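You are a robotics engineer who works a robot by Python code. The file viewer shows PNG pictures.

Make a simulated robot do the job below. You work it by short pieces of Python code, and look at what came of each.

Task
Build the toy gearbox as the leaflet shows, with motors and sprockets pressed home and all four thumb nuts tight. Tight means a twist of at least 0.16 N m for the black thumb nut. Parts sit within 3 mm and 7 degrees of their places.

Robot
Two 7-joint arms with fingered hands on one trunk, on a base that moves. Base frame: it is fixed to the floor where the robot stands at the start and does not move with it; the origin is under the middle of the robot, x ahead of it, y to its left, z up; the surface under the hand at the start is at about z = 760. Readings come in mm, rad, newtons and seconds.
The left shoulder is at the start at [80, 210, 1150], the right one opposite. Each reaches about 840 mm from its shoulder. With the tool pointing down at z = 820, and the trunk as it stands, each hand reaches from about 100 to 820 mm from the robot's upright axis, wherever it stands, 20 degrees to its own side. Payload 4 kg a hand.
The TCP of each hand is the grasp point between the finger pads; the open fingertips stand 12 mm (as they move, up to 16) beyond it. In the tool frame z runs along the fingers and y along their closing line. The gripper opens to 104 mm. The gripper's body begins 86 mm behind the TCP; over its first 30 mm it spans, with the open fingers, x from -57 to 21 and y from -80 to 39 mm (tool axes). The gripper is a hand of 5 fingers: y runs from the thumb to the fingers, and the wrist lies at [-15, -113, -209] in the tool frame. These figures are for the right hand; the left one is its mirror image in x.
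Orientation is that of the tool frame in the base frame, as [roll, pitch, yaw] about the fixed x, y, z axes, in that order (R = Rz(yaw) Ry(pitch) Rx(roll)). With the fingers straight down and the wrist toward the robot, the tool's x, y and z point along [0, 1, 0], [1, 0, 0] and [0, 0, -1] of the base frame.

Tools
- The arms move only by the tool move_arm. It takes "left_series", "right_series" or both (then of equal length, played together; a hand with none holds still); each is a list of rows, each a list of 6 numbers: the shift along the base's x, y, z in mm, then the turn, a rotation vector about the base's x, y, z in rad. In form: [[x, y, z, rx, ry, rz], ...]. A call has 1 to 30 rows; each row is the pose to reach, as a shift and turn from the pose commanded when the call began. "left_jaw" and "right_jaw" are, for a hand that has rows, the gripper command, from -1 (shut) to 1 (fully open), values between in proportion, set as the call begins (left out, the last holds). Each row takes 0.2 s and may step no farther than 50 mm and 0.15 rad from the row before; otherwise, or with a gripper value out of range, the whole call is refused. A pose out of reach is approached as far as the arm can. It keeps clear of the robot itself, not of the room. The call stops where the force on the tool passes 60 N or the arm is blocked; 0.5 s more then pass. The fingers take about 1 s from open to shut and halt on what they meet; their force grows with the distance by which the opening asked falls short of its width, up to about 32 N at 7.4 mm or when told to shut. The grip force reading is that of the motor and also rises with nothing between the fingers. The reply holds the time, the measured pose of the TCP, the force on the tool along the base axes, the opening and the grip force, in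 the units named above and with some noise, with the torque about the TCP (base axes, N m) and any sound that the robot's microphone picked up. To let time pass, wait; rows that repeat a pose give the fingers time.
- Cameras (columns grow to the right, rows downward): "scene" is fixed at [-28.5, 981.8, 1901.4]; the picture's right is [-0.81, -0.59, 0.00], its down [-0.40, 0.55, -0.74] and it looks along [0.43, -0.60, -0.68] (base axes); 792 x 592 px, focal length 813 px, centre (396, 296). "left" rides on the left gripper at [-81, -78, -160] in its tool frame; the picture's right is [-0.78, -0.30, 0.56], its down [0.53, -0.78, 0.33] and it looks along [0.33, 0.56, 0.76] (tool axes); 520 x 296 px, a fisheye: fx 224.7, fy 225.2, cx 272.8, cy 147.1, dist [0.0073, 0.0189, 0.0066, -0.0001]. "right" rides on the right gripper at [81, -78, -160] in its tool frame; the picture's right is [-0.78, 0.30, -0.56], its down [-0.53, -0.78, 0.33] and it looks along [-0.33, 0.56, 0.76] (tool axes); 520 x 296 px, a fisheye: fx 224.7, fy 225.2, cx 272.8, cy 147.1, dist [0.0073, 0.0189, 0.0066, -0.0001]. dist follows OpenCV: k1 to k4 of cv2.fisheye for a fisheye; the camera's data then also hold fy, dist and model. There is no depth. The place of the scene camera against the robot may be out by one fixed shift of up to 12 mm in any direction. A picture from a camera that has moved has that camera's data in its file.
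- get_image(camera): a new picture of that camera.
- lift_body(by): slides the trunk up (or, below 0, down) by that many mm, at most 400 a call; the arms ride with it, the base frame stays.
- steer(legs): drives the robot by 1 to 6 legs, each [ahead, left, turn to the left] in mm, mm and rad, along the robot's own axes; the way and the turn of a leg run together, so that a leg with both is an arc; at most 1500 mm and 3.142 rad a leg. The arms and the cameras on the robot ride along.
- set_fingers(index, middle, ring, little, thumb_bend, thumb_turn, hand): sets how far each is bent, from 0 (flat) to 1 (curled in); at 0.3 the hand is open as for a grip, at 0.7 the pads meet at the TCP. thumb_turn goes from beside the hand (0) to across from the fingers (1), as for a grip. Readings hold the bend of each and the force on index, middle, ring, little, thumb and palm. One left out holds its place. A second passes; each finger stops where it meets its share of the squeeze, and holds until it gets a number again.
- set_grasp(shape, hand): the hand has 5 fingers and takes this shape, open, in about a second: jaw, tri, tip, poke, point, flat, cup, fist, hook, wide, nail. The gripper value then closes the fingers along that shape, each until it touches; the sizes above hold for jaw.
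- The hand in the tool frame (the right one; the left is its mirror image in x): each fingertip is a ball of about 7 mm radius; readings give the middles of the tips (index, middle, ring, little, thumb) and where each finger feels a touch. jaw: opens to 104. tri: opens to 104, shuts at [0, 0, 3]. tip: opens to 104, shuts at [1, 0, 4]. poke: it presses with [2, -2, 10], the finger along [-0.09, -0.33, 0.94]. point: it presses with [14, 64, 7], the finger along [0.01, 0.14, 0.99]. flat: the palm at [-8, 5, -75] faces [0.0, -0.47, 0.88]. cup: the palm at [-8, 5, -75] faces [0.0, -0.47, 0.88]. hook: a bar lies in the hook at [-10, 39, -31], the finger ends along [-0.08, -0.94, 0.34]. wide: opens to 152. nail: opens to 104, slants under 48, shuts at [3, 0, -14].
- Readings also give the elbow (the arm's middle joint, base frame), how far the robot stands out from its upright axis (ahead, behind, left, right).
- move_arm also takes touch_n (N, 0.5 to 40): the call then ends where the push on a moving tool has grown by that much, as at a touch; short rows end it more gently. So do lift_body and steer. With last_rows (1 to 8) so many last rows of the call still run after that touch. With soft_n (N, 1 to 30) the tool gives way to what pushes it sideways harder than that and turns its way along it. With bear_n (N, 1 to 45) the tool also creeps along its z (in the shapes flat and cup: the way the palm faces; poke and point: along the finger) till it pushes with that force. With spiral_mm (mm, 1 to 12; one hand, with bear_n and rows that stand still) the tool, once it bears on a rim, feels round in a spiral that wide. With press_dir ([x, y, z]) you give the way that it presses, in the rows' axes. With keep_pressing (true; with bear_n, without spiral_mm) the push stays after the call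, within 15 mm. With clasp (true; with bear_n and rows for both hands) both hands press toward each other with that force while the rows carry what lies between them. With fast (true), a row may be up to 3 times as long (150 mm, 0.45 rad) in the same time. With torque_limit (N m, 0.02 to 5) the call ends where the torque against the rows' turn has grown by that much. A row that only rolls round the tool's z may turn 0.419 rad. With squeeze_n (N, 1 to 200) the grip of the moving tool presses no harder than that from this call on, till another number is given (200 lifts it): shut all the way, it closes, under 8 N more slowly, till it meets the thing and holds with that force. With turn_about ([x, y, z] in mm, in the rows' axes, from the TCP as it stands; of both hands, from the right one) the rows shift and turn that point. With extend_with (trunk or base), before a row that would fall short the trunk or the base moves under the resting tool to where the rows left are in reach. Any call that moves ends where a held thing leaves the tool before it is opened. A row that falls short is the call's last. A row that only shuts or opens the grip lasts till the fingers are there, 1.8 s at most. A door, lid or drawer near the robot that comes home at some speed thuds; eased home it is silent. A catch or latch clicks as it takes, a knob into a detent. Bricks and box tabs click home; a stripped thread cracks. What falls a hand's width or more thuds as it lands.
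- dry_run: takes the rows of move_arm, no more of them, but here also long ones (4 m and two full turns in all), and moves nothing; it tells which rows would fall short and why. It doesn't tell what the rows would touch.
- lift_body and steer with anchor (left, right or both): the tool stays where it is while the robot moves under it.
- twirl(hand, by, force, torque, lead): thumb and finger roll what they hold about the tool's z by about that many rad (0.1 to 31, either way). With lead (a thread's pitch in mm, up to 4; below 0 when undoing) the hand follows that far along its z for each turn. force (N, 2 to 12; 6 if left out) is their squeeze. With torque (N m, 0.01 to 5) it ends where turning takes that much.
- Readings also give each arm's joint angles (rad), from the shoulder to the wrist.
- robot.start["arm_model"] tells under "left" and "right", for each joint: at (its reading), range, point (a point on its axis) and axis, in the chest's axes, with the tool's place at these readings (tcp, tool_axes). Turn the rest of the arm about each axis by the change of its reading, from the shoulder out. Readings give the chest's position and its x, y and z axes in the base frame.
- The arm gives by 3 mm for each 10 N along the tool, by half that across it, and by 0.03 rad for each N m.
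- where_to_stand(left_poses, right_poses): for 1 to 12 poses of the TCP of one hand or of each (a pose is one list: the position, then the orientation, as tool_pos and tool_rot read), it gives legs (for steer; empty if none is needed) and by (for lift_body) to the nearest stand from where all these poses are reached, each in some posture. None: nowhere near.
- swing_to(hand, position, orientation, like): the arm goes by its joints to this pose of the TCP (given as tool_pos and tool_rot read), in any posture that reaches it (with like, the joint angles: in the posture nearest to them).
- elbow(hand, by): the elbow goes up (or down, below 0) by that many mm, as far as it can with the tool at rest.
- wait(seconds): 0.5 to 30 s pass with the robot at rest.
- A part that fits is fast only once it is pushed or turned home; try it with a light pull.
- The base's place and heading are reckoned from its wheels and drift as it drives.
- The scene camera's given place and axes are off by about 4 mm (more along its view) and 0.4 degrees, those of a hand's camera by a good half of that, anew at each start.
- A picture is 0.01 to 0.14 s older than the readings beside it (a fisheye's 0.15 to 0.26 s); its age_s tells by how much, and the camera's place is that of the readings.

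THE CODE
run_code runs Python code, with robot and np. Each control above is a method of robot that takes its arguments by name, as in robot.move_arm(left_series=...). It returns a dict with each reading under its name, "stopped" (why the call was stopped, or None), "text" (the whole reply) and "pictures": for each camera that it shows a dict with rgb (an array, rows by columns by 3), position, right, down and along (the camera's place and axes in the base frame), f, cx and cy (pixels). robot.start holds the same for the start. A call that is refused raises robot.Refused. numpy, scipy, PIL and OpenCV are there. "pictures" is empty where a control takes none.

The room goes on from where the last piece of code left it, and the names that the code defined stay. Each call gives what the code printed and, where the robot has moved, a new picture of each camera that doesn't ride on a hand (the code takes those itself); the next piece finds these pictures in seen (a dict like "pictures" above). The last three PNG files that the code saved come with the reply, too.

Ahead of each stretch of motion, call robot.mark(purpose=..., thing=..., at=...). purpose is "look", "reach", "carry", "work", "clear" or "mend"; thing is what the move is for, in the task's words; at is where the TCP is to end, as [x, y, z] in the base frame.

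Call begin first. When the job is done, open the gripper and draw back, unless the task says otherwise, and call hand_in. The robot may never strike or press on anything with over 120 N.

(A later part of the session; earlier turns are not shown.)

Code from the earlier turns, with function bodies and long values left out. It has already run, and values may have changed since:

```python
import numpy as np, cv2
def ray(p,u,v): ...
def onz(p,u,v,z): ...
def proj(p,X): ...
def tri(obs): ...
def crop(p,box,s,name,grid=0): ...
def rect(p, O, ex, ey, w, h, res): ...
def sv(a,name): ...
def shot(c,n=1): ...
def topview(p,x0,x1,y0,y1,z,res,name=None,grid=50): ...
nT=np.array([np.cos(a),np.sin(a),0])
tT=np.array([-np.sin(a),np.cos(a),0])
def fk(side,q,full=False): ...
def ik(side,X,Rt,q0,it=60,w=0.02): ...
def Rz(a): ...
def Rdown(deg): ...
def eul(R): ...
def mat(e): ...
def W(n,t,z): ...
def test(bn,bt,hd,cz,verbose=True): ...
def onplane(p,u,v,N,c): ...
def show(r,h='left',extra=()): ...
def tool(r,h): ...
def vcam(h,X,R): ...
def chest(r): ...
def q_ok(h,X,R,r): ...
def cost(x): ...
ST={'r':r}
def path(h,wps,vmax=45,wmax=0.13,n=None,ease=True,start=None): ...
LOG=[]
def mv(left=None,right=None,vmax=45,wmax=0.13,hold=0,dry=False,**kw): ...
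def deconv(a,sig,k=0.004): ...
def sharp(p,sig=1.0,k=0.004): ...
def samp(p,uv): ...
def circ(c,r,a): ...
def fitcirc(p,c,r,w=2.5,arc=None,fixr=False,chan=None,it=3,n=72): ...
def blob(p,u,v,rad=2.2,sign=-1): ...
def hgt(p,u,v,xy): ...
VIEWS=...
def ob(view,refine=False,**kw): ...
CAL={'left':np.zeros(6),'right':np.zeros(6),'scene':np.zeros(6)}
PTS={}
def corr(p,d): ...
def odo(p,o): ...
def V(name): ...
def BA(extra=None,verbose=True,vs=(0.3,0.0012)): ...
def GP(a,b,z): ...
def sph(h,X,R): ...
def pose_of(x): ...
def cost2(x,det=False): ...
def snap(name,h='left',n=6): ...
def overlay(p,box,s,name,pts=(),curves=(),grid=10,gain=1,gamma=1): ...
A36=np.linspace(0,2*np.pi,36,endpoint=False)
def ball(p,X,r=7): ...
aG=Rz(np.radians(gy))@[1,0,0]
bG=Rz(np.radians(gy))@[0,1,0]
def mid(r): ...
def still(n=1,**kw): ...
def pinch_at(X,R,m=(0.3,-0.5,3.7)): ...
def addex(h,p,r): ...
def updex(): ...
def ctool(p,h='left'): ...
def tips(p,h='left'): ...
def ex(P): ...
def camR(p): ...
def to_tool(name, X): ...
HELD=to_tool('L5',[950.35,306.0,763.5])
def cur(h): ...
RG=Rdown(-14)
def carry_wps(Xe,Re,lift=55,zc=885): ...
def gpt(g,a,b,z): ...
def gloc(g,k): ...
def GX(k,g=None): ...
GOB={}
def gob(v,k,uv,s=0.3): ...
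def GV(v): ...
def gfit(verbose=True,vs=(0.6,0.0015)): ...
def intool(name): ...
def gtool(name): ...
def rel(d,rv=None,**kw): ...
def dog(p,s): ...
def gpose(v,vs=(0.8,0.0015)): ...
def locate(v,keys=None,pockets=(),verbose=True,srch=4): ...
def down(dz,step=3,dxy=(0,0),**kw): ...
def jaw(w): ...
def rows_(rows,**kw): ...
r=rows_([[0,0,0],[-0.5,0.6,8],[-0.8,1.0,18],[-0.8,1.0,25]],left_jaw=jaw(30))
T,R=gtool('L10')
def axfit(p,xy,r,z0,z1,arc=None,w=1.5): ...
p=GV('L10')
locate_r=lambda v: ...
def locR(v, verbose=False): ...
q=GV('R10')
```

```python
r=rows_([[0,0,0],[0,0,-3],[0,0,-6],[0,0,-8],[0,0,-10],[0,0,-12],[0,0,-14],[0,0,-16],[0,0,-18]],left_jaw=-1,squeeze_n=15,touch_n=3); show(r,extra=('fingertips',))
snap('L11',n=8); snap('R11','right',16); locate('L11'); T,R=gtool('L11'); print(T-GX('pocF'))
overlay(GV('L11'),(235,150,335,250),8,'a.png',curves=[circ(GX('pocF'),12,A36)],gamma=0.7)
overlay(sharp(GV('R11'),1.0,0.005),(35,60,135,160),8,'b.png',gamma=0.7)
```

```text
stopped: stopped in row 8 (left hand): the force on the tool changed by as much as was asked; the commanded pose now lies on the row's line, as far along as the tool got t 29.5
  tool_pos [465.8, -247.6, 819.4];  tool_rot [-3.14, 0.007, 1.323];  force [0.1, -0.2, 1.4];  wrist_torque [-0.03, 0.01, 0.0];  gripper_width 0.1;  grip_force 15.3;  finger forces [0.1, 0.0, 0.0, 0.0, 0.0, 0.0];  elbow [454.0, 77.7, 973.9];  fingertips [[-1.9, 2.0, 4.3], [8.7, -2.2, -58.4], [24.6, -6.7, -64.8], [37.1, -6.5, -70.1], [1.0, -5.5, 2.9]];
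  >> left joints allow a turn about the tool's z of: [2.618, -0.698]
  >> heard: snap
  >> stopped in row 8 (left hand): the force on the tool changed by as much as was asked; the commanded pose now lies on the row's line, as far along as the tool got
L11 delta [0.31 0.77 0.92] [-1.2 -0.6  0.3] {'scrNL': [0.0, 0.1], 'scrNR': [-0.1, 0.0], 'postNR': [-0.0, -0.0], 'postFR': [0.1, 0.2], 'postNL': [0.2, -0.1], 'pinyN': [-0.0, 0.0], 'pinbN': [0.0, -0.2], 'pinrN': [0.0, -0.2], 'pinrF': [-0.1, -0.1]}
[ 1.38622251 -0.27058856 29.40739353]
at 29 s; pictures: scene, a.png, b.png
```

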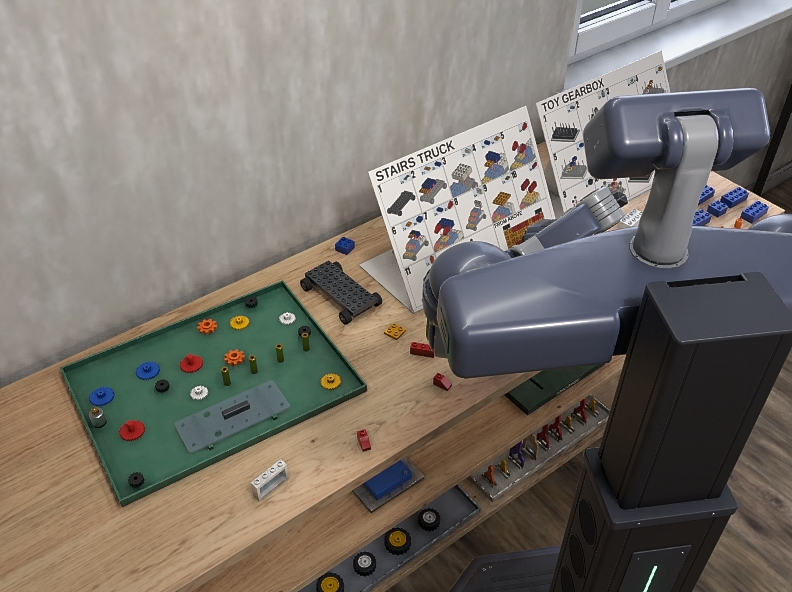

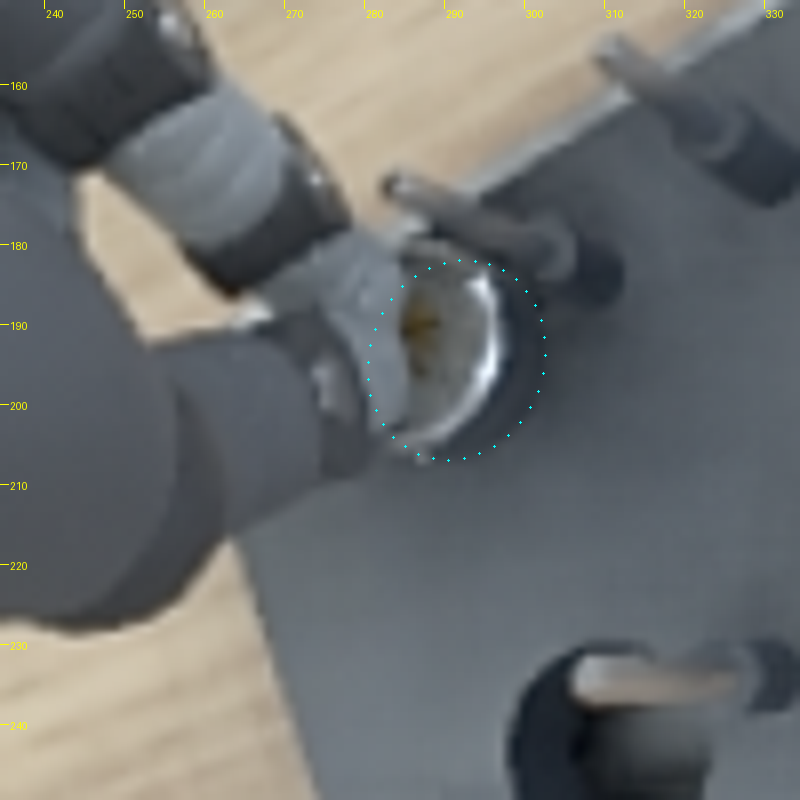

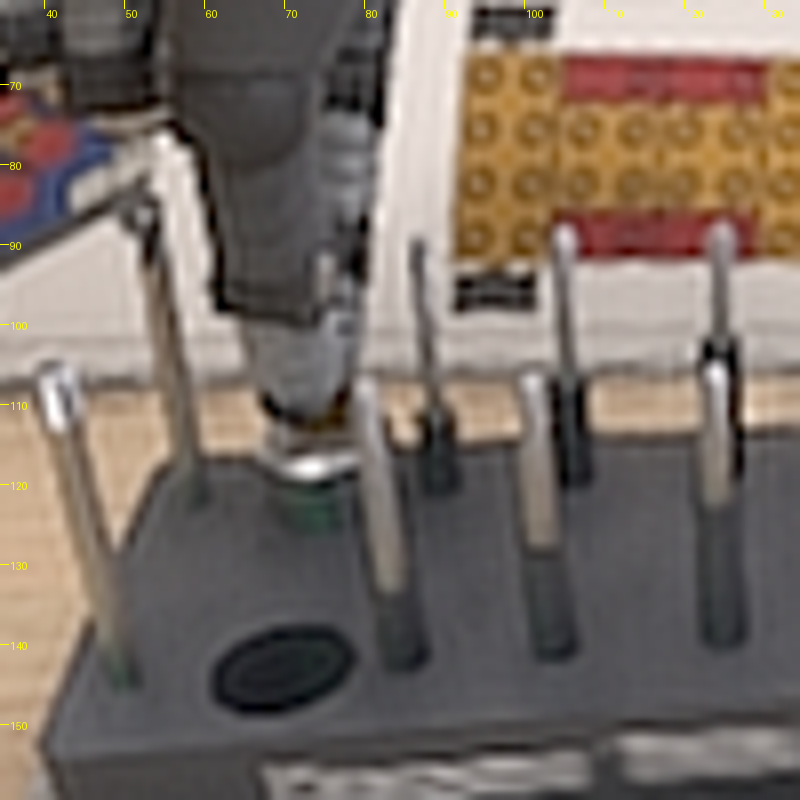

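```python
r=still(5,bear_n=20); show(r,extra=('fingertips',)); print(r['text'][-400:])
```

```text
stopped: None t 30.6
  tool_pos [466.4, -248.4, 817.3];  tool_rot [3.132, 0.015, 1.324];  force [1.1, 3.7, 21.7];  wrist_torque [0.04, 0.02, 0.0];  gripper_width 0.1;  grip_force 14.5;  finger forces [32.2, 0.0, 0.0, 0.0, 0.0, 0.0];  elbow [451.8, 81.1, 974.8];  fingertips [[-2.0, 0.7, 3.0], [8.7, -2.2, -58.4], [25.4, -4.1, -65.9], [36.3, -4.3, -70.7], [2.0, -7.3, 3.6]];
  >> left joints allow a turn about the tool's z of: [2.618, -0.698]
 0.08, 0.607, 1.784, 0.878, -1.133, -0.593]
right_elbow: [46.0, 3.3, 853.4]
left joints allow a turn about the tool's z of: [2.618, -0.698]
trunk travel left (down, up): [-525.0, 315.0]
robot x, y, heading: [132.1, 202.9, -0.802]
stands out: [601.0, 270.0, 292.0, 447.0]
chest position: [129.0, 203.1, 1150.9]
chest axes: [[0.6958, -0.7182, 0.0002], [0.7182, 0.6958, 0.0004], [-0.0005, -0.0001, 1.0]]
at 31 s; pictures: scene
```

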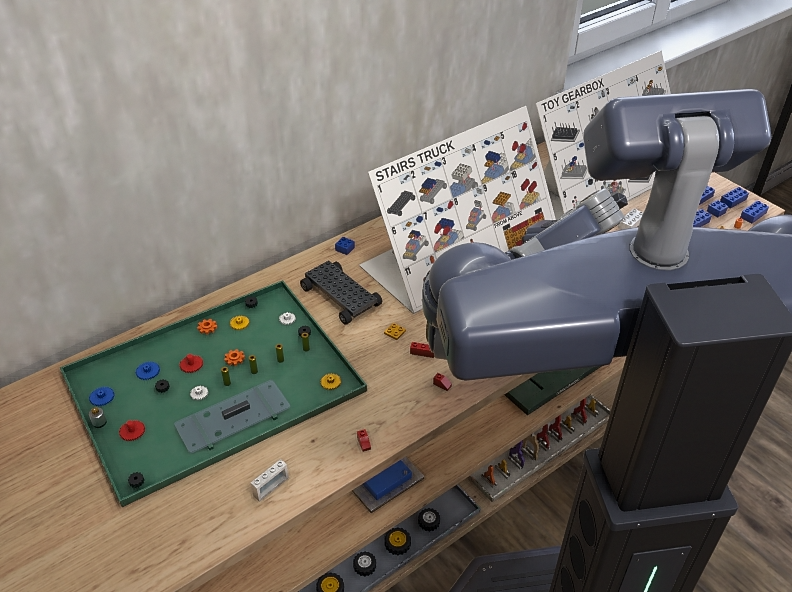

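```python
def yawof(R): return np.degrees(eul(R)[2])-90
def back_wps(Xe,Re,zc=885,up=None):
    X,R=cur('left'); R=Rdown(yawof(R)); ye=yawof(Re); y0=yawof(R)
    zu=max(X[2]+20,862) if up is None else up
    w=[(np.r_[X[:2],zu],R)]
    w.append((np.r_[(X+70*bG+10*aG)[:2],max(zc,zu+10)],Rdown(0.8*y0+0.2*-25)))
    w.append((W(565,200,zc+5),Rdown(-25)))
    t=Xe@tT; n=Xe@nT
    w.append((W(0.65*n+0.35*590,0.65*t+0.35*260,max(zc-15,Xe[2]+25)),Rdown(0.65*ye+0.35*-20)))
    w.append((Xe,Re)); return w
m=PTS['motorB']; R=Rdown(0); Xe=pinch_at([m[0],m[1],822],R)
w=back_wps(Xe,R); print(len(path('left',w)),cur('left')[0]); print(mv(left=w,dry=True)['text'][:200])
robot.mark(purpose='reach',thing='second motor',at=[round(m[0]),round(m[1]),793])
r=mv(left=w,left_jaw=jaw(40)); show(r,extra=('fingertips','joint angles'))
snap('L12',n=8); addex('left',L12,r); snap('R12','right',16); locR('R12',True); print(ctool(L12)[0],Xe)
p=V('L12')
overlay(p,(220,100,420,296),6,'a.png',pts=[PTS[k] for k in('motorB','blueB','blueA','nutC','redA')],gamma=0.8)
overlay(sharp(GV('R12'),1.0,0.005),(55,95,105,135),20,'b.png',gamma=0.7,curves=[circ(GX('pocF')+[0,0,12],11,A36),circ(GX('pocF'),12,A36)],pts=[GX('pocF')+[0,0,20]],grid=5)
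```

```text
24 [ 465.13966575 -247.29992767  816.83073254]
every row is in reach
left fingertips at the last pose, as now bent (base frame): [[920.0, 542.0, 812.0], [917.0, 552.0, 874.0], [915.0, 568.0, 880.0], [914.0, 580.0, 886.0], [912.0, 546.0, 812.0]]
stopped: None t 36.6
  tool_pos [919.2, 543.3, 814.3];  tool_rot [-3.134, -0.008, 1.574];  force [-0.6, 0.7, 0.4];  wrist_torque [0.02, -0.02, -0.02];  gripper_width 40.4;  grip_force 0.0;  finger forces [0.1, 0.0, 0.1, 0.0, 0.0, 0.0];  elbow [522.0, 463.2, 988.4];  fingertips [[0.7, 27.8, 4.0], [9.4, -3.1, -48.0], [24.9, -7.7, -56.8], [35.2, -7.9, -61.8], [-0.4, -27.4, 3.2]];  joint angles [1.503, 1.056, -0.588, 0.674, 0.735, -1.038, -0.403];
  >> left joints allow a turn about the tool's z of: [0.524, -1.571]
R12 [-0.75  0.  ] [-0.75   0.625]
[919.54845547 543.20475371 813.6767049 ] [919.87033639 542.80913578 825.7       ]
at 37 s; pictures: scene, a.png, b.png
```

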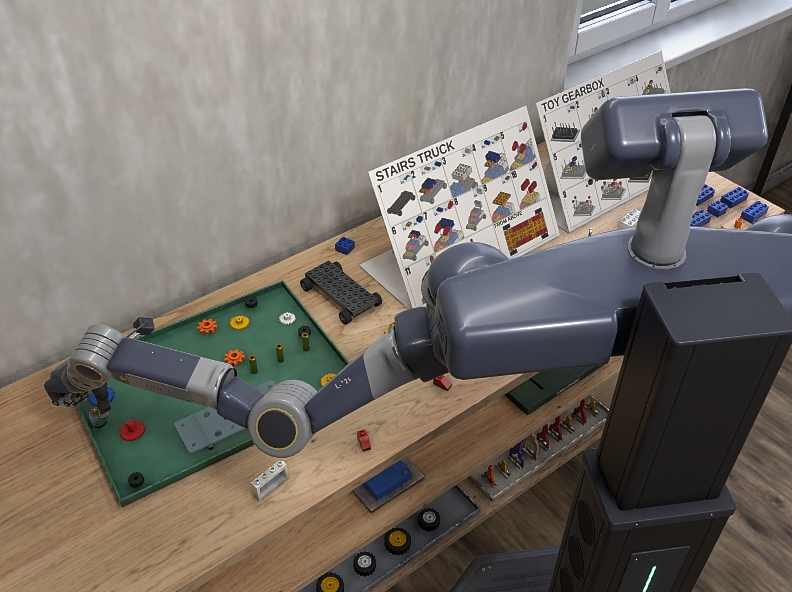

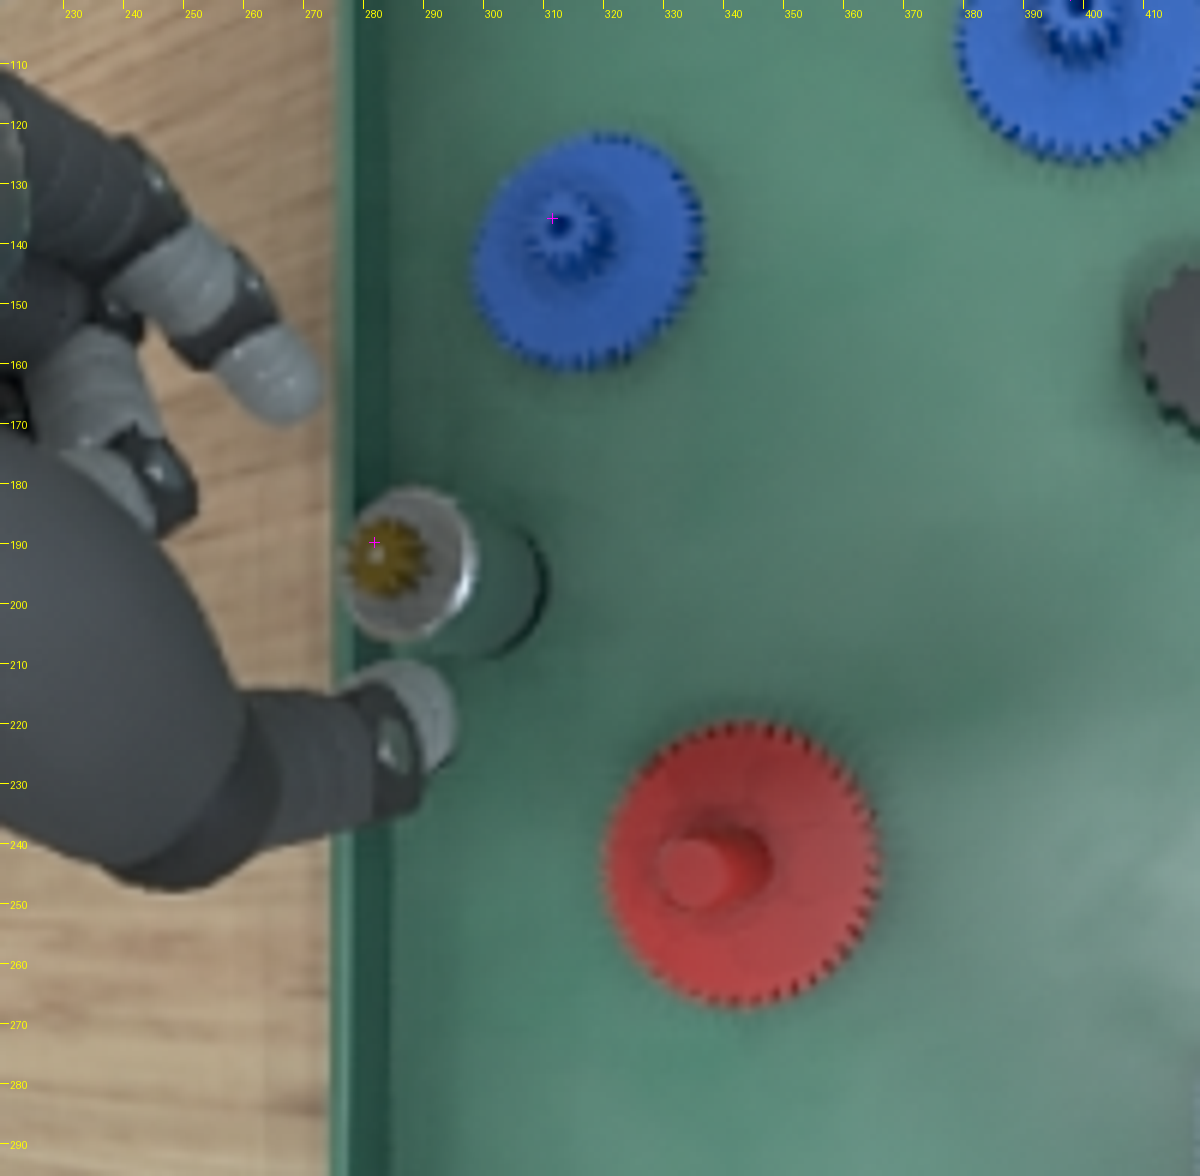

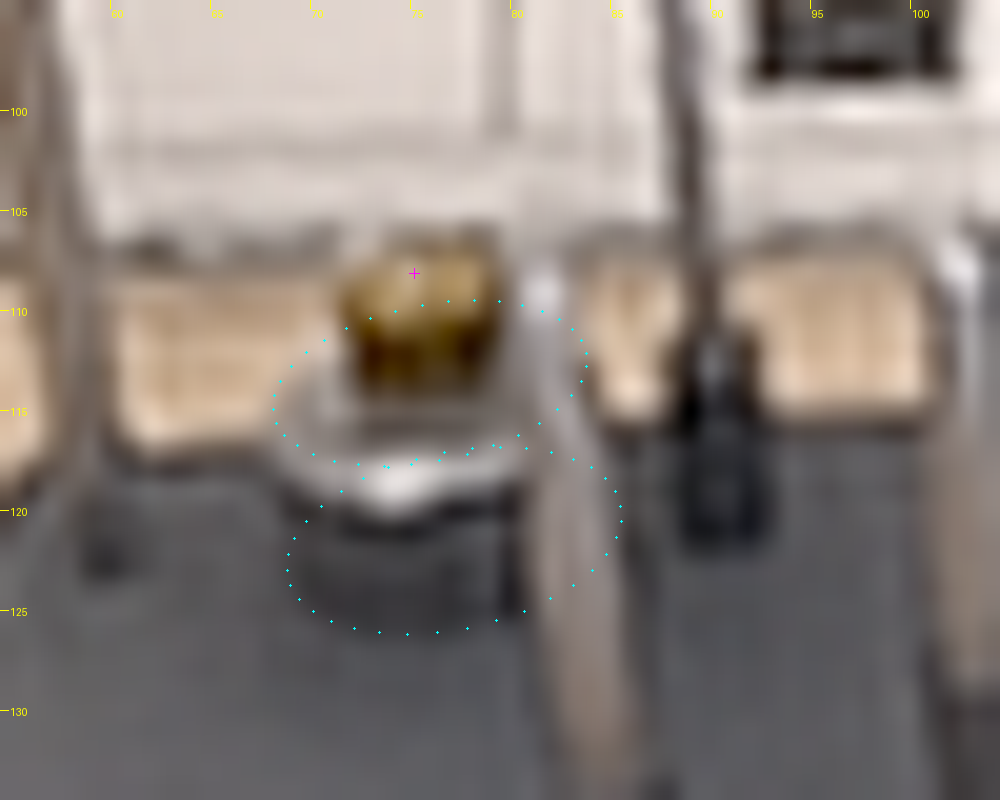

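```python
import re
def cmd_pos():
    t=robot.dry_run(left_series=[[0]*6])['text']; f=np.array(eval(re.search(r'left fingertips[^:]*: (\[\[.*?\]\])',t).group(1)))
    X,R=cur('left'); return (f-np.array(ST['r']['left_fingertips'])@R.T).mean(0)
print('cmd',cmd_pos(),cur('left')[0])
def raw(name): return corr(VIEWS[name][0],CAL['left'])
p=raw('L12')
a=onz(p,*blob(p,282.2,191.5,1.5,1),801.2); c,rr,e=fitcirc(p,np.r_[a[:2],792.3],11.3,w=1.5,arc=(20,200),fixr=True); b,_,e2=fitcirc(p,np.r_[a[:2],764],11,w=1.5,arc=(190,290),fixr=True)
print(a,c,e,b,e2)
ob('L12',2.2,blueB=(312.8,137)); ob('L12',motorB=(282.2,191.5),redB=(335,245))
MB=(a+c+b)/3
R=Rdown(0); X=pinch_at([MB[0],MB[1],789.8],R,m=(0,-1,3.6)); print(X)
r=mv(left=[(X,R)],vmax=15); show(r)
snap('L13',n=8); p=raw('L13'); t=tips(L13); 
a=onz(p,*blob(p,*proj(p,a),2,1),801.2); c,rr,e=fitcirc(p,np.r_[a[:2],792.3],11.3,w=1.5,arc=(20,200),fixr=True)
print(a,c,t[[0,4]].mean(0))
overlay(p,(235,135,335,245),8,'a.png',pts=[a],curves=[ball(p,t[0]),ball(p,t[4]),circ(c,11.3,A36)],gamma=0.7)
```

```text
cmd [918.63711816 543.67902936 814.59167634] [919.54845547 543.20475371 813.6767049 ]
[917.30094456 543.19465891 801.2       ] [916.33759721 543.19064604 792.3       ] 0.4535370345389458 [917.55807733 543.09917535 764.        ] 0.0947831837898443
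[918.0655397  543.16149343 793.4       ]
stopped: None t 37.4
  tool_pos [918.6, 542.6, 794.4];  tool_rot [-3.136, 0.001, 1.574];  force [-0.5, 0.7, 0.6];  wrist_torque [-0.05, 0.03, 0.02];  gripper_width 40.4;  grip_force 0.1;  finger forces [0.1, 0.0, 0.0, 0.0, 0.0, 0.0];  elbow [520.0, 461.2, 978.5];
  >> left joints allow a turn about the tool's z of: [0.349, -1.571]
[918.54257807 544.69610791 801.2       ] [918.04945072 545.82715026 792.3       ] [918.48671236 543.80140394 790.50255699]
at 37 s; pictures: scene, a.png
```

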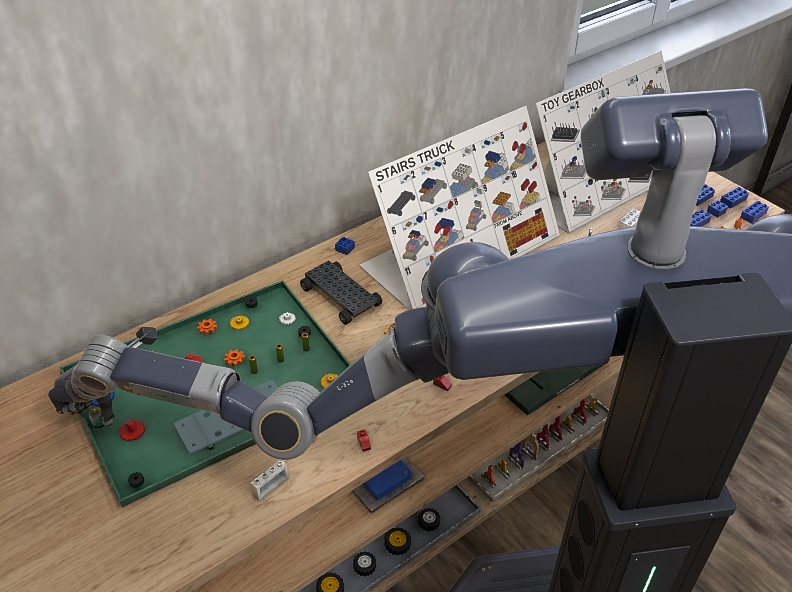

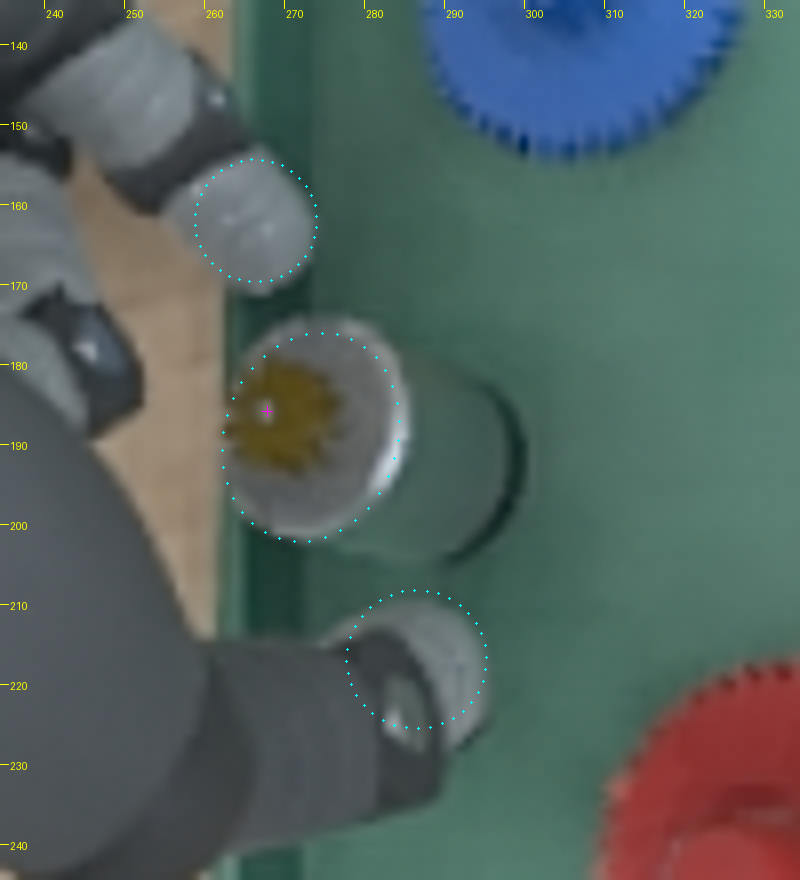

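```python
r=rows_([[0,0.8,-1.2]],left_jaw=jaw(29))
r=still(1,left_jaw=-1,squeeze_n=22); show(r,extra=('fingertips',))
snap('L14',n=8); p=raw('L14'); t=tips(L14)
a=onz(p,*blob(p,*proj(p,a),2,1),801.2); b,_,e2=fitcirc(p,np.r_[a[:2],764],11,w=1.5,arc=(190,290),fixr=True); print(a,b,e2,t[[0,4]].mean(0))
T,R=ctool(L14); HELD2=R.T@(b-T); print(HELD2,R.T@(a-T),HELD)
overlay(p,(235,135,335,245),8,'a.png',pts=[a],curves=[ball(p,t[0]),ball(p,t[4]),circ(b,11,A36)],gamma=0.7)
```

```text
stopped: None t 39.1
  tool_pos [919.5, 545.2, 792.5];  tool_rot [-3.136, -0.001, 1.574];  force [0.1, -0.6, 0.4];  wrist_torque [-0.01, -0.02, 0.0];  gripper_width 21.1;  grip_force 22.2;  finger forces [18.5, 0.1, 0.1, 0.0, 18.6, 0.1];  elbow [520.0, 461.2, 978.5];  fingertips [[-0.3, 16.2, 2.9], [7.7, -2.5, -52.7], [25.5, -7.2, -59.9], [35.6, -7.4, -65.5], [0.0, -16.3, 1.8]];
  >> left joints allow a turn about the tool's z of: [0.349, -1.571]
[919.34088679 545.61487103 801.2       ] [919.42455638 544.9971127  764.        ] 0.14159530356806993 [918.98629651 544.70160648 791.42719561]
[ 0.11967073  0.51847194 29.77507196] [ 0.77033698  0.26242326 -7.42357988] [-0.4974391  -1.21005147 26.95934972]
at 39 s; pictures: scene, a.png
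```

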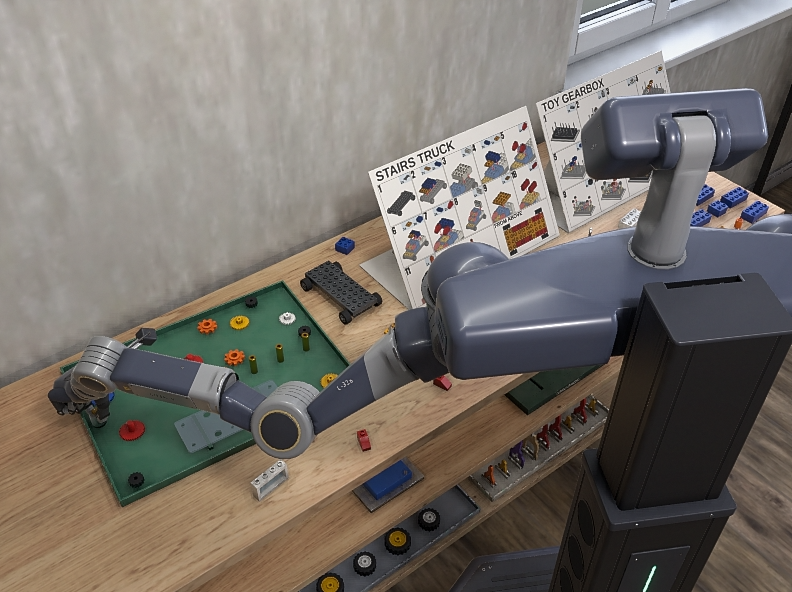

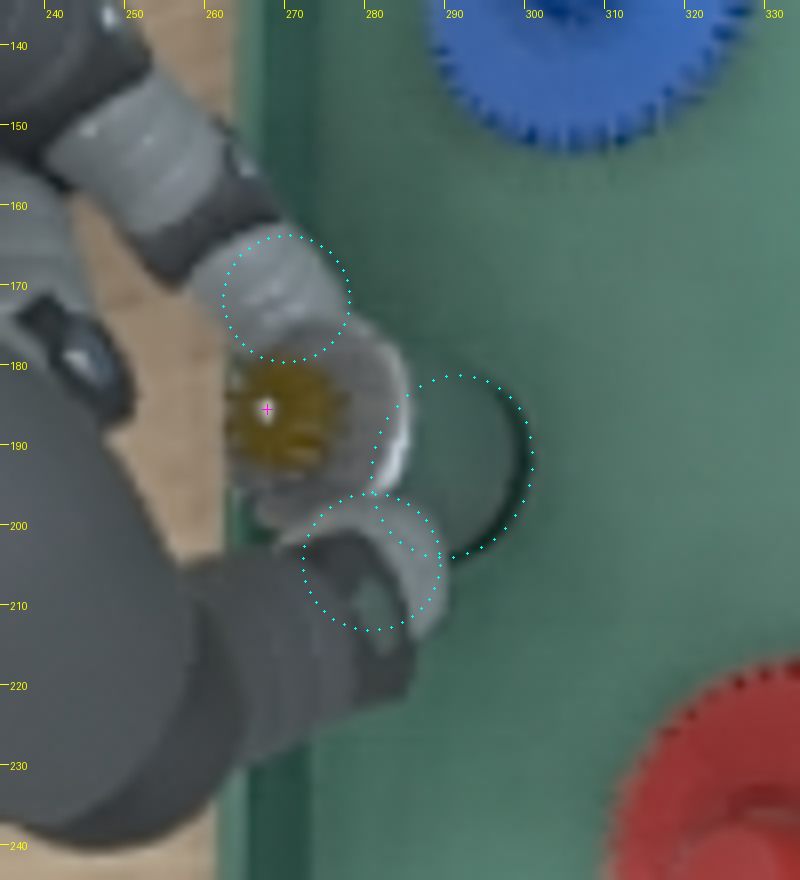

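```python
robot.mark(purpose='carry',thing='second motor to the near pocket',at=[416,-235,800])
r=rows_([[0,0,6],[0,0,16],[0,0,22]]); show(r,extra=('fingertips',))
snap('L15',n=8); p=raw('L15'); T,R=ctool(L15)
a2=blob(p,267.7,185.7,2,1); print(a2,proj(raw('L14'),a))
b,_,e2=fitcirc(p,T+R@HELD2,11,w=1.5,arc=(190,290),fixr=True); print(R.T@(b-T),e2)
overlay(p,(235,135,335,245),8,'a.png',curves=[circ(b,11,A36)],gamma=0.7)
```

```text
stopped: None t 40.3
  tool_pos [917.9, 544.4, 816.1];  tool_rot [-3.136, -0.001, 1.574];  force [0.7, 0.1, -0.2];  wrist_torque [-0.04, 0.03, 0.0];  gripper_width 20.3;  grip_force 21.9;  finger forces [19.6, 0.1, 0.0, 0.0, 19.6, 0.0];  elbow [522.4, 465.1, 984.8];  fingertips [[-0.8, 16.8, 3.7], [8.4, -1.0, -58.8], [24.8, -4.5, -64.6], [37.2, -5.7, -69.5], [-0.9, -15.4, 1.9]];
  >> left joints allow a turn about the tool's z of: [0.524, -1.571]
(np.float64(267.9602040792659), np.float64(184.4332373512267)) [267.9209879  185.63852838]
[-0.28906998  0.77386866 29.77263171] 0.11684492988654949
at 40 s; pictures: scene, a.png
```

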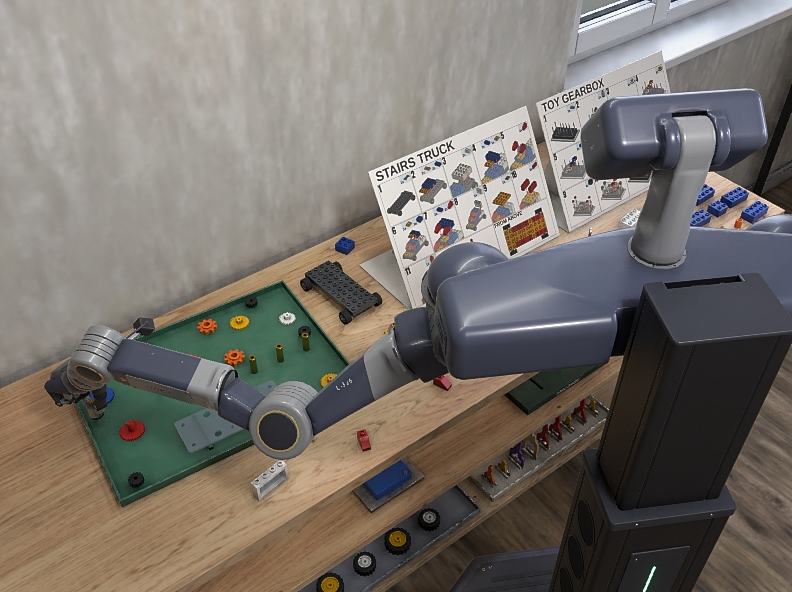

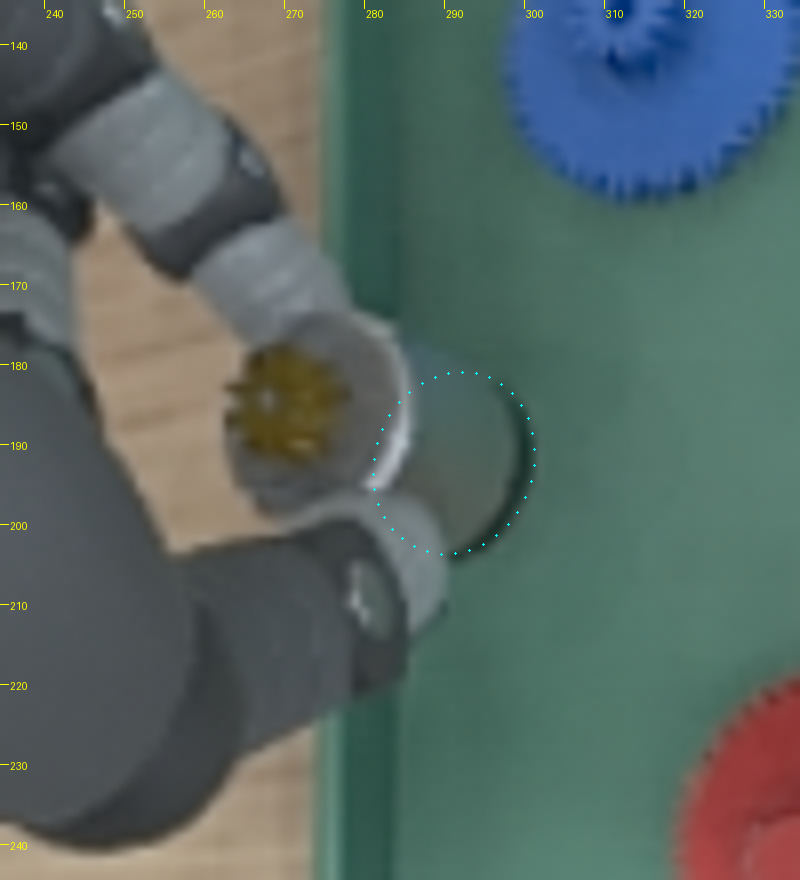

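```python
HELD2=R.T@(b-T)
def carry_rows(Xe,Re,zover,lift=30,zc=885,vdown=18):
    X,R=cur('left'); t=X@tT; n=X@nT; y0=yawof(R); Xo=np.r_[Xe[:2],zover]; ye=yawof(Re)
    w=[(X+[0,0,lift],R),(W(0.6*n+0.4*590,0.6*t+0.4*260,zc-5),Rdown(0.6*y0+0.4*-20)),(W(565,200,zc+5),Rdown(-25)),
       (np.r_[(Xo+45*bG)[:2],max(zover+8,zc-5)],Rdown(0.85*ye+0.15*-25)),(Xo,Re)]
    rows=path('left',w,vmax=46); dz=zover-Xe[2]
    if dz>0.5:
        k=int(np.ceil(dz/vdown))+1; f=np.sin(np.linspace(0,1,k+1)[1:]*np.pi/2)*0.5+np.linspace(0,1,k+1)[1:]*0.5
        rows=np.vstack([rows,rows[-1]-np.outer(f,[0,0,dz,0,0,0])])
    return rows
Xe=GX('pocN')+[0,0,6]-RG@HELD2
rows=carry_rows(Xe,RG,880); print(len(rows)); print(robot.dry_run(left_series=rows.tolist())['text'][:120])
r=rows_(rows); show(r)
snap('L16',n=8); addex('left',L16,r); snap('R16','right',16); locate('L16',['scrNL','scrNR','postNR','postFR','pinyN','pinbN','pinrN','pinrF']); locR('R16')
T,R=gtool('L16'); p=GV('L16'); print(T+R@HELD2-GX('pocN'),R[:,2])
overlay(p,(235,110,345,240),8,'a.png',curves=[circ(T+R@HELD2,11,A36),circ(GX('pocN'),12,A36)],pts=[GX('pocF')+[0,0,19.7]],gamma=0.7)
overlay(sharp(GV('R16'),1.0,0.005),(35,70,135,160),10,'b.png',curves=[circ(T+R@HELD2,11,A36),circ(GX('pocN'),12,A36)],gamma=0.7)
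```

```text
28
every row is in reach
left fingertips at the last pose, as now bent (base frame): [[431.0, -240.0, 821.0], [414.0, -226.
stopped: None t 47.2
  tool_pos [415.8, -234.2, 825.5];  tool_rot [3.133, 0.004, 1.314];  force [-0.3, 0.5, -0.5];  wrist_torque [0.0, -0.03, 0.03];  gripper_width 19.7;  grip_force 22.1;  finger forces [19.0, 0.1, 0.1, 0.1, 18.8, 0.0];  elbow [468.3, 62.3, 1006.1];
  >> left joints allow a turn about the tool's z of: [2.967, -0.873]
L16 delta [ 0.98 -0.34  0.36] [ 0.1  1.2 -0.6] {'scrNL': [0.2, 0.0], 'scrNR': [0.0, 0.0], 'postNR': [-0.0, 0.1], 'postFR': [0.0, 0.0], 'pinyN': [-1.3, 0.1], 'pinbN': [-0.0, -0.2], 'pinrN': [-0.0, -0.4]}
[ 0.28093236 -1.10170397  5.47199746] [ 0.00582905 -0.00636336 -0.99996276]
at 47 s; pictures: scene, a.png, b.png
```

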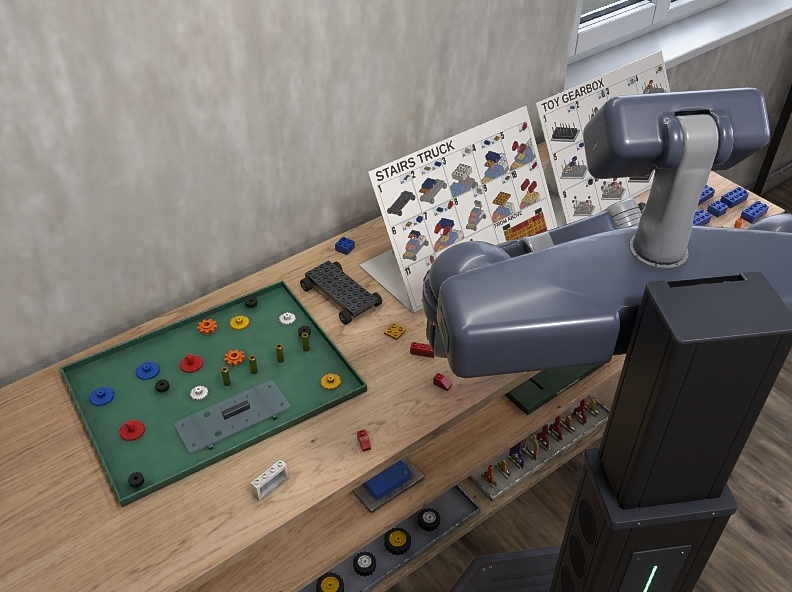

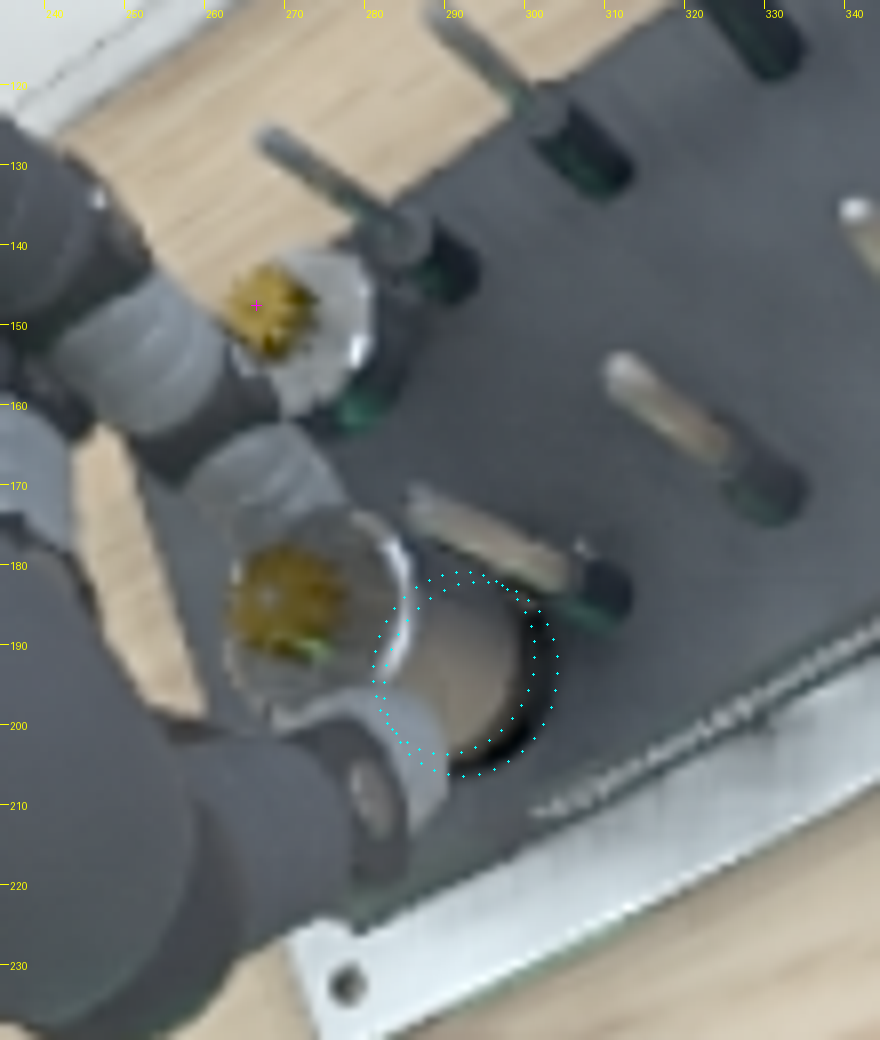

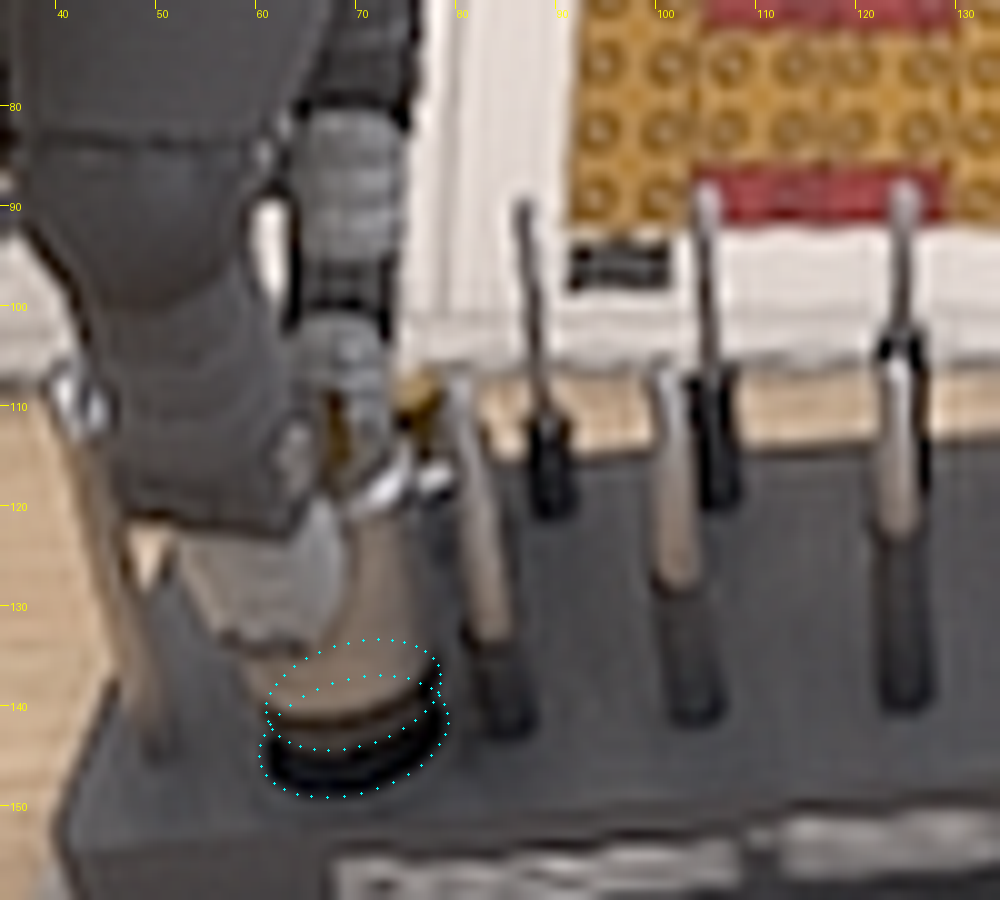

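```python
robot.mark(purpose='work',thing='press the second motor home',at=[416,-235,801])
r=down(26,2.5,(-0.5,0.1),touch_n=7); show(r,extra=('fingertips',))
snap('L17',n=8); snap('R17','right',16); locate('L17',['scrNL','scrNR','postNR','postFR','pinbN','pinrN','pinrF']); locR('R17')
T,R=gtool('L17'); p=GV('L17'); print(T+R@HELD2-GX('pocN'),cmd_pos(),cur('left')[0])
overlay(p,(235,110,345,240),8,'a.png',curves=[circ(GX('pocN'),12,A36)],pts=[GX('pocF')+[0,0,19.7],GX('pocN')+[0,0,19.7]],gamma=0.7)
overlay(sharp(GV('R17'),1.0,0.005),(35,70,135,160),10,'b.png',curves=[circ(GX('pocN'),12,A36)],gamma=0.7)
```

```text
stopped: stopped in row 11 (left hand): the force on the tool changed by as much as was asked; the commanded pose now lies on the row's line, as far along as the tool got t 50.0
  tool_pos [415.4, -233.4, 803.9];  tool_rot [3.133, 0.004, 1.312];  force [0.7, 0.3, 1.6];  wrist_torque [0.02, 0.03, -0.02];  gripper_width 19.9;  grip_force 21.9;  finger forces [18.3, 0.1, 3.8, 0.1, 18.3, 0.0];  elbow [464.8, 65.0, 996.1];  fingertips [[0.3, 15.8, 3.1], [8.4, -1.0, -58.8], [25.1, -4.2, -65.2], [37.2, -5.7, -69.5], [0.0, -16.1, 1.5]];
  >> left joints allow a turn about the tool's z of: [2.967, -0.873]
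  >> stopped in row 11 (left hand): the force on the tool changed by as much as was asked; the commanded pose now lies on the row's line, as far along as the tool got
L17 delta [ 0.04 -0.71  1.25] [ 0.   0.2 -1. ] {'scrNL': [0.1, 0.0], 'scrNR': [-0.0, 0.0], 'postNR': [0.0, 0.1], 'pinbN': [-0.1, -0.1], 'pinrN': [-0.4, -0.3]}
[  0.9131981   -0.35120609 -13.95739882] [ 414.06397704 -234.44032939  804.06179205] [ 414.83583921 -233.88677478  805.20649806]
at 50 s; pictures: scene, a.png, b.png
```

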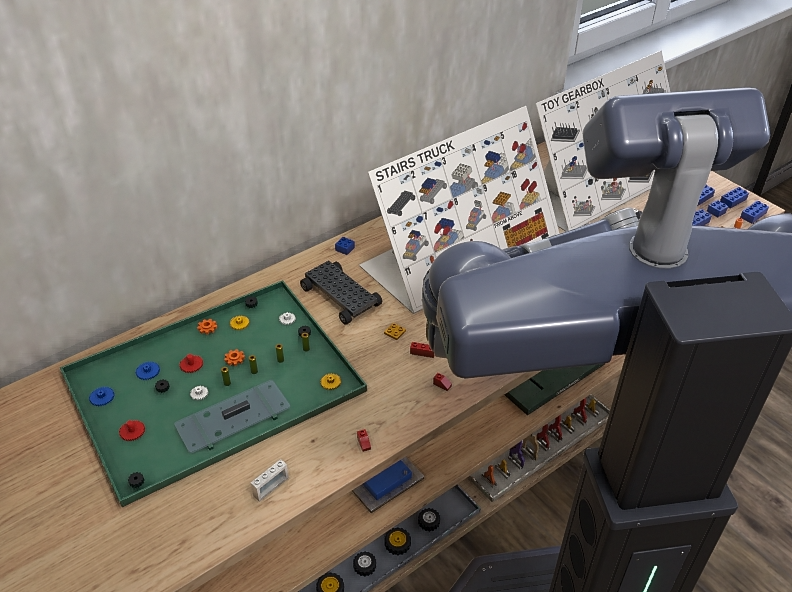

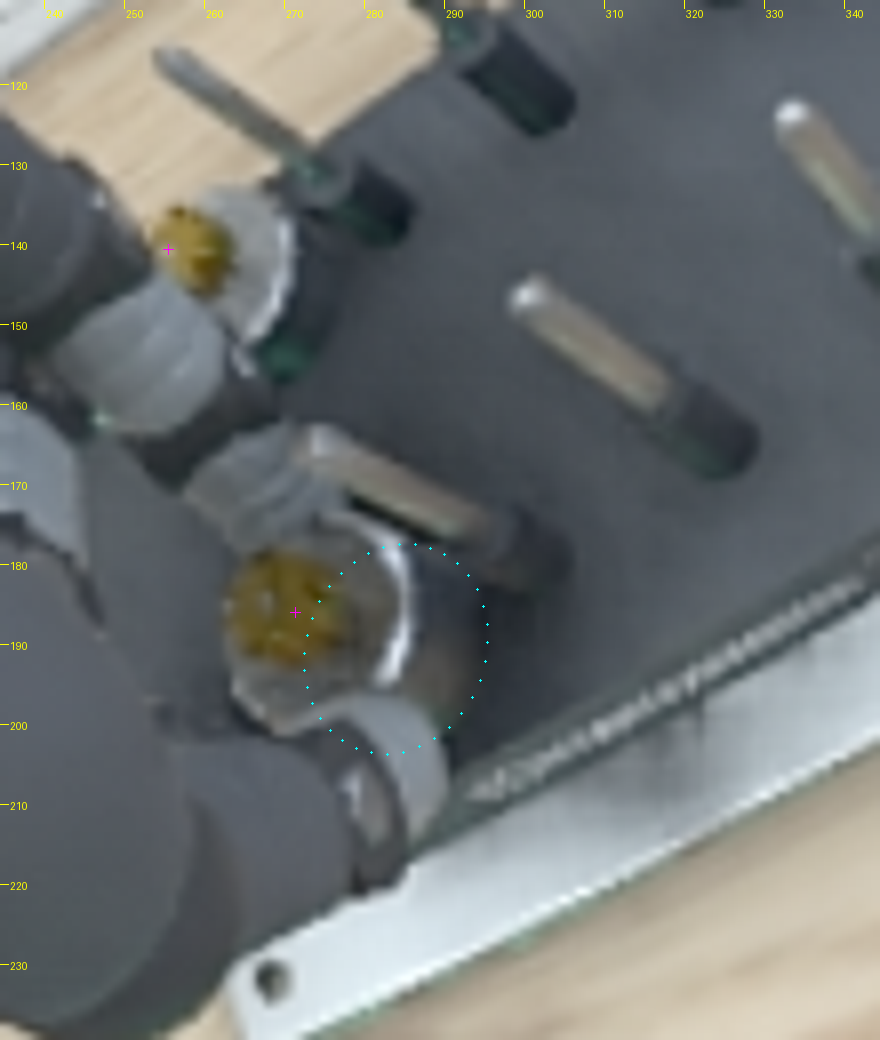

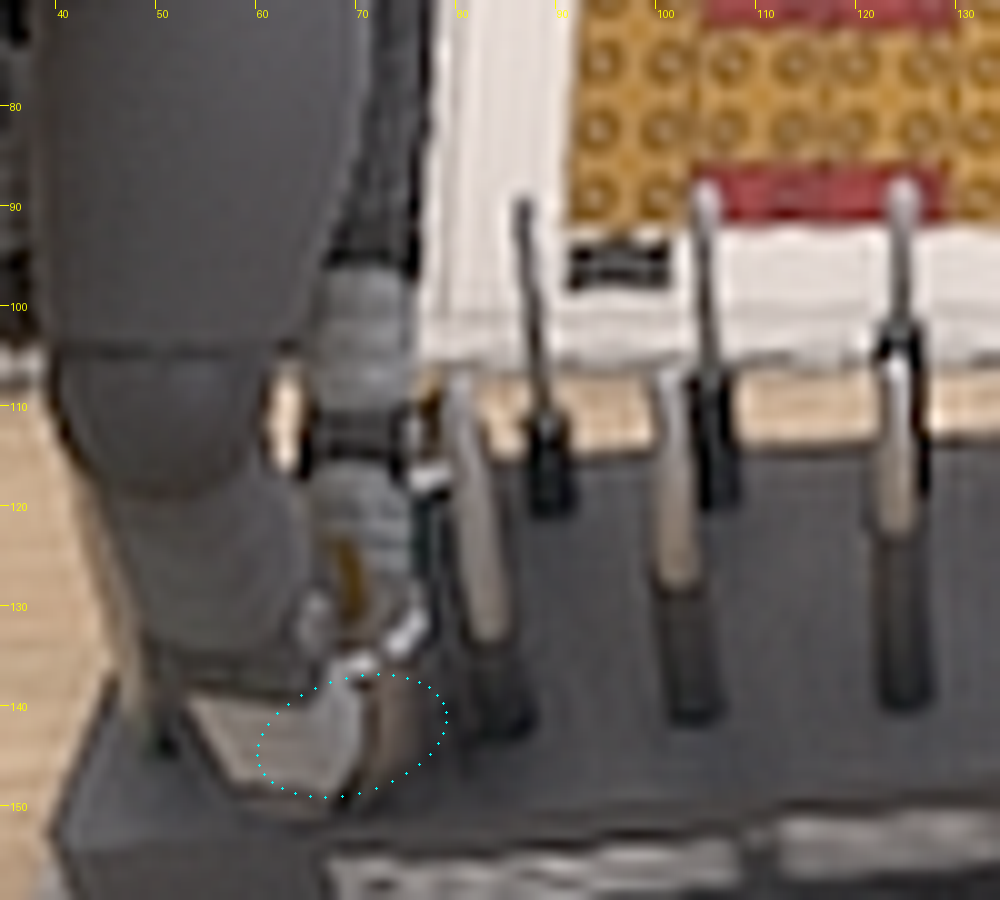

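```python
print([l for l in r['text'].split('\n') if 'touch' in l])
r=rows_([[0,0,0.5],[0.2,0.2,8],[0.3,0.3,18],[0.3,0.3,25]],left_jaw=jaw(30)); show(r)
snap('L18',n=8); locate('L18',['scrNL','scrNR','postNR','postFR','pinbN','pinrN','pinrF']); T,R=gtool('L18'); print(T-GX('pocN'))
p=GV('L18'); uv=blob(p,*proj(p,GX('pocN')+[0,0,19.7]),1.6,1); print(uv,hgt(p,*uv,GX('pocN')))
overlay(p,(235,130,345,240),8,'a.png',curves=[circ(GX('pocN'),12,A36)],pts=[GX('pocF')+[0,0,19.7],GX('pocN')+[0,0,19.7]],gamma=0.7)
```

```text
['left_touch: [[0.2, 13.5, 3.2], -, [27.1, -1.3, -42.5], -, [-0.2, -10.5, 2.2]]']
stopped: None t 51.9
  tool_pos [414.1, -233.6, 829.5];  tool_rot [3.135, 0.003, 1.318];  force [0.6, -0.1, -0.2];  wrist_torque [-0.01, -0.01, 0.02];  gripper_width 31.0;  grip_force 0.0;  finger forces [0.0, 0.1, 0.0, 0.1, 0.0, 0.0];  elbow [466.3, 63.7, 1006.2];
  >> left joints allow a turn about the tool's z of: [2.967, -0.873]
L18 delta [0.47 0.55 1.  ] [-0.9  0.2 -0.1] {'scrNR': [0.1, -0.0], 'postNR': [-0.2, 0.3], 'postFR': [-0.1, 0.3], 'pinbN': [0.2, -0.4], 'pinrN': [0.1, -0.3], 'pinrF': [-0.2, 1.7]}
[-1.04926273  1.40950786 40.21411941]
(np.float64(286.087805777035), np.float64(189.64615906759468)) (np.float64(809.3), 0.08)
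at 52 s; pictures: scene, a.png
```

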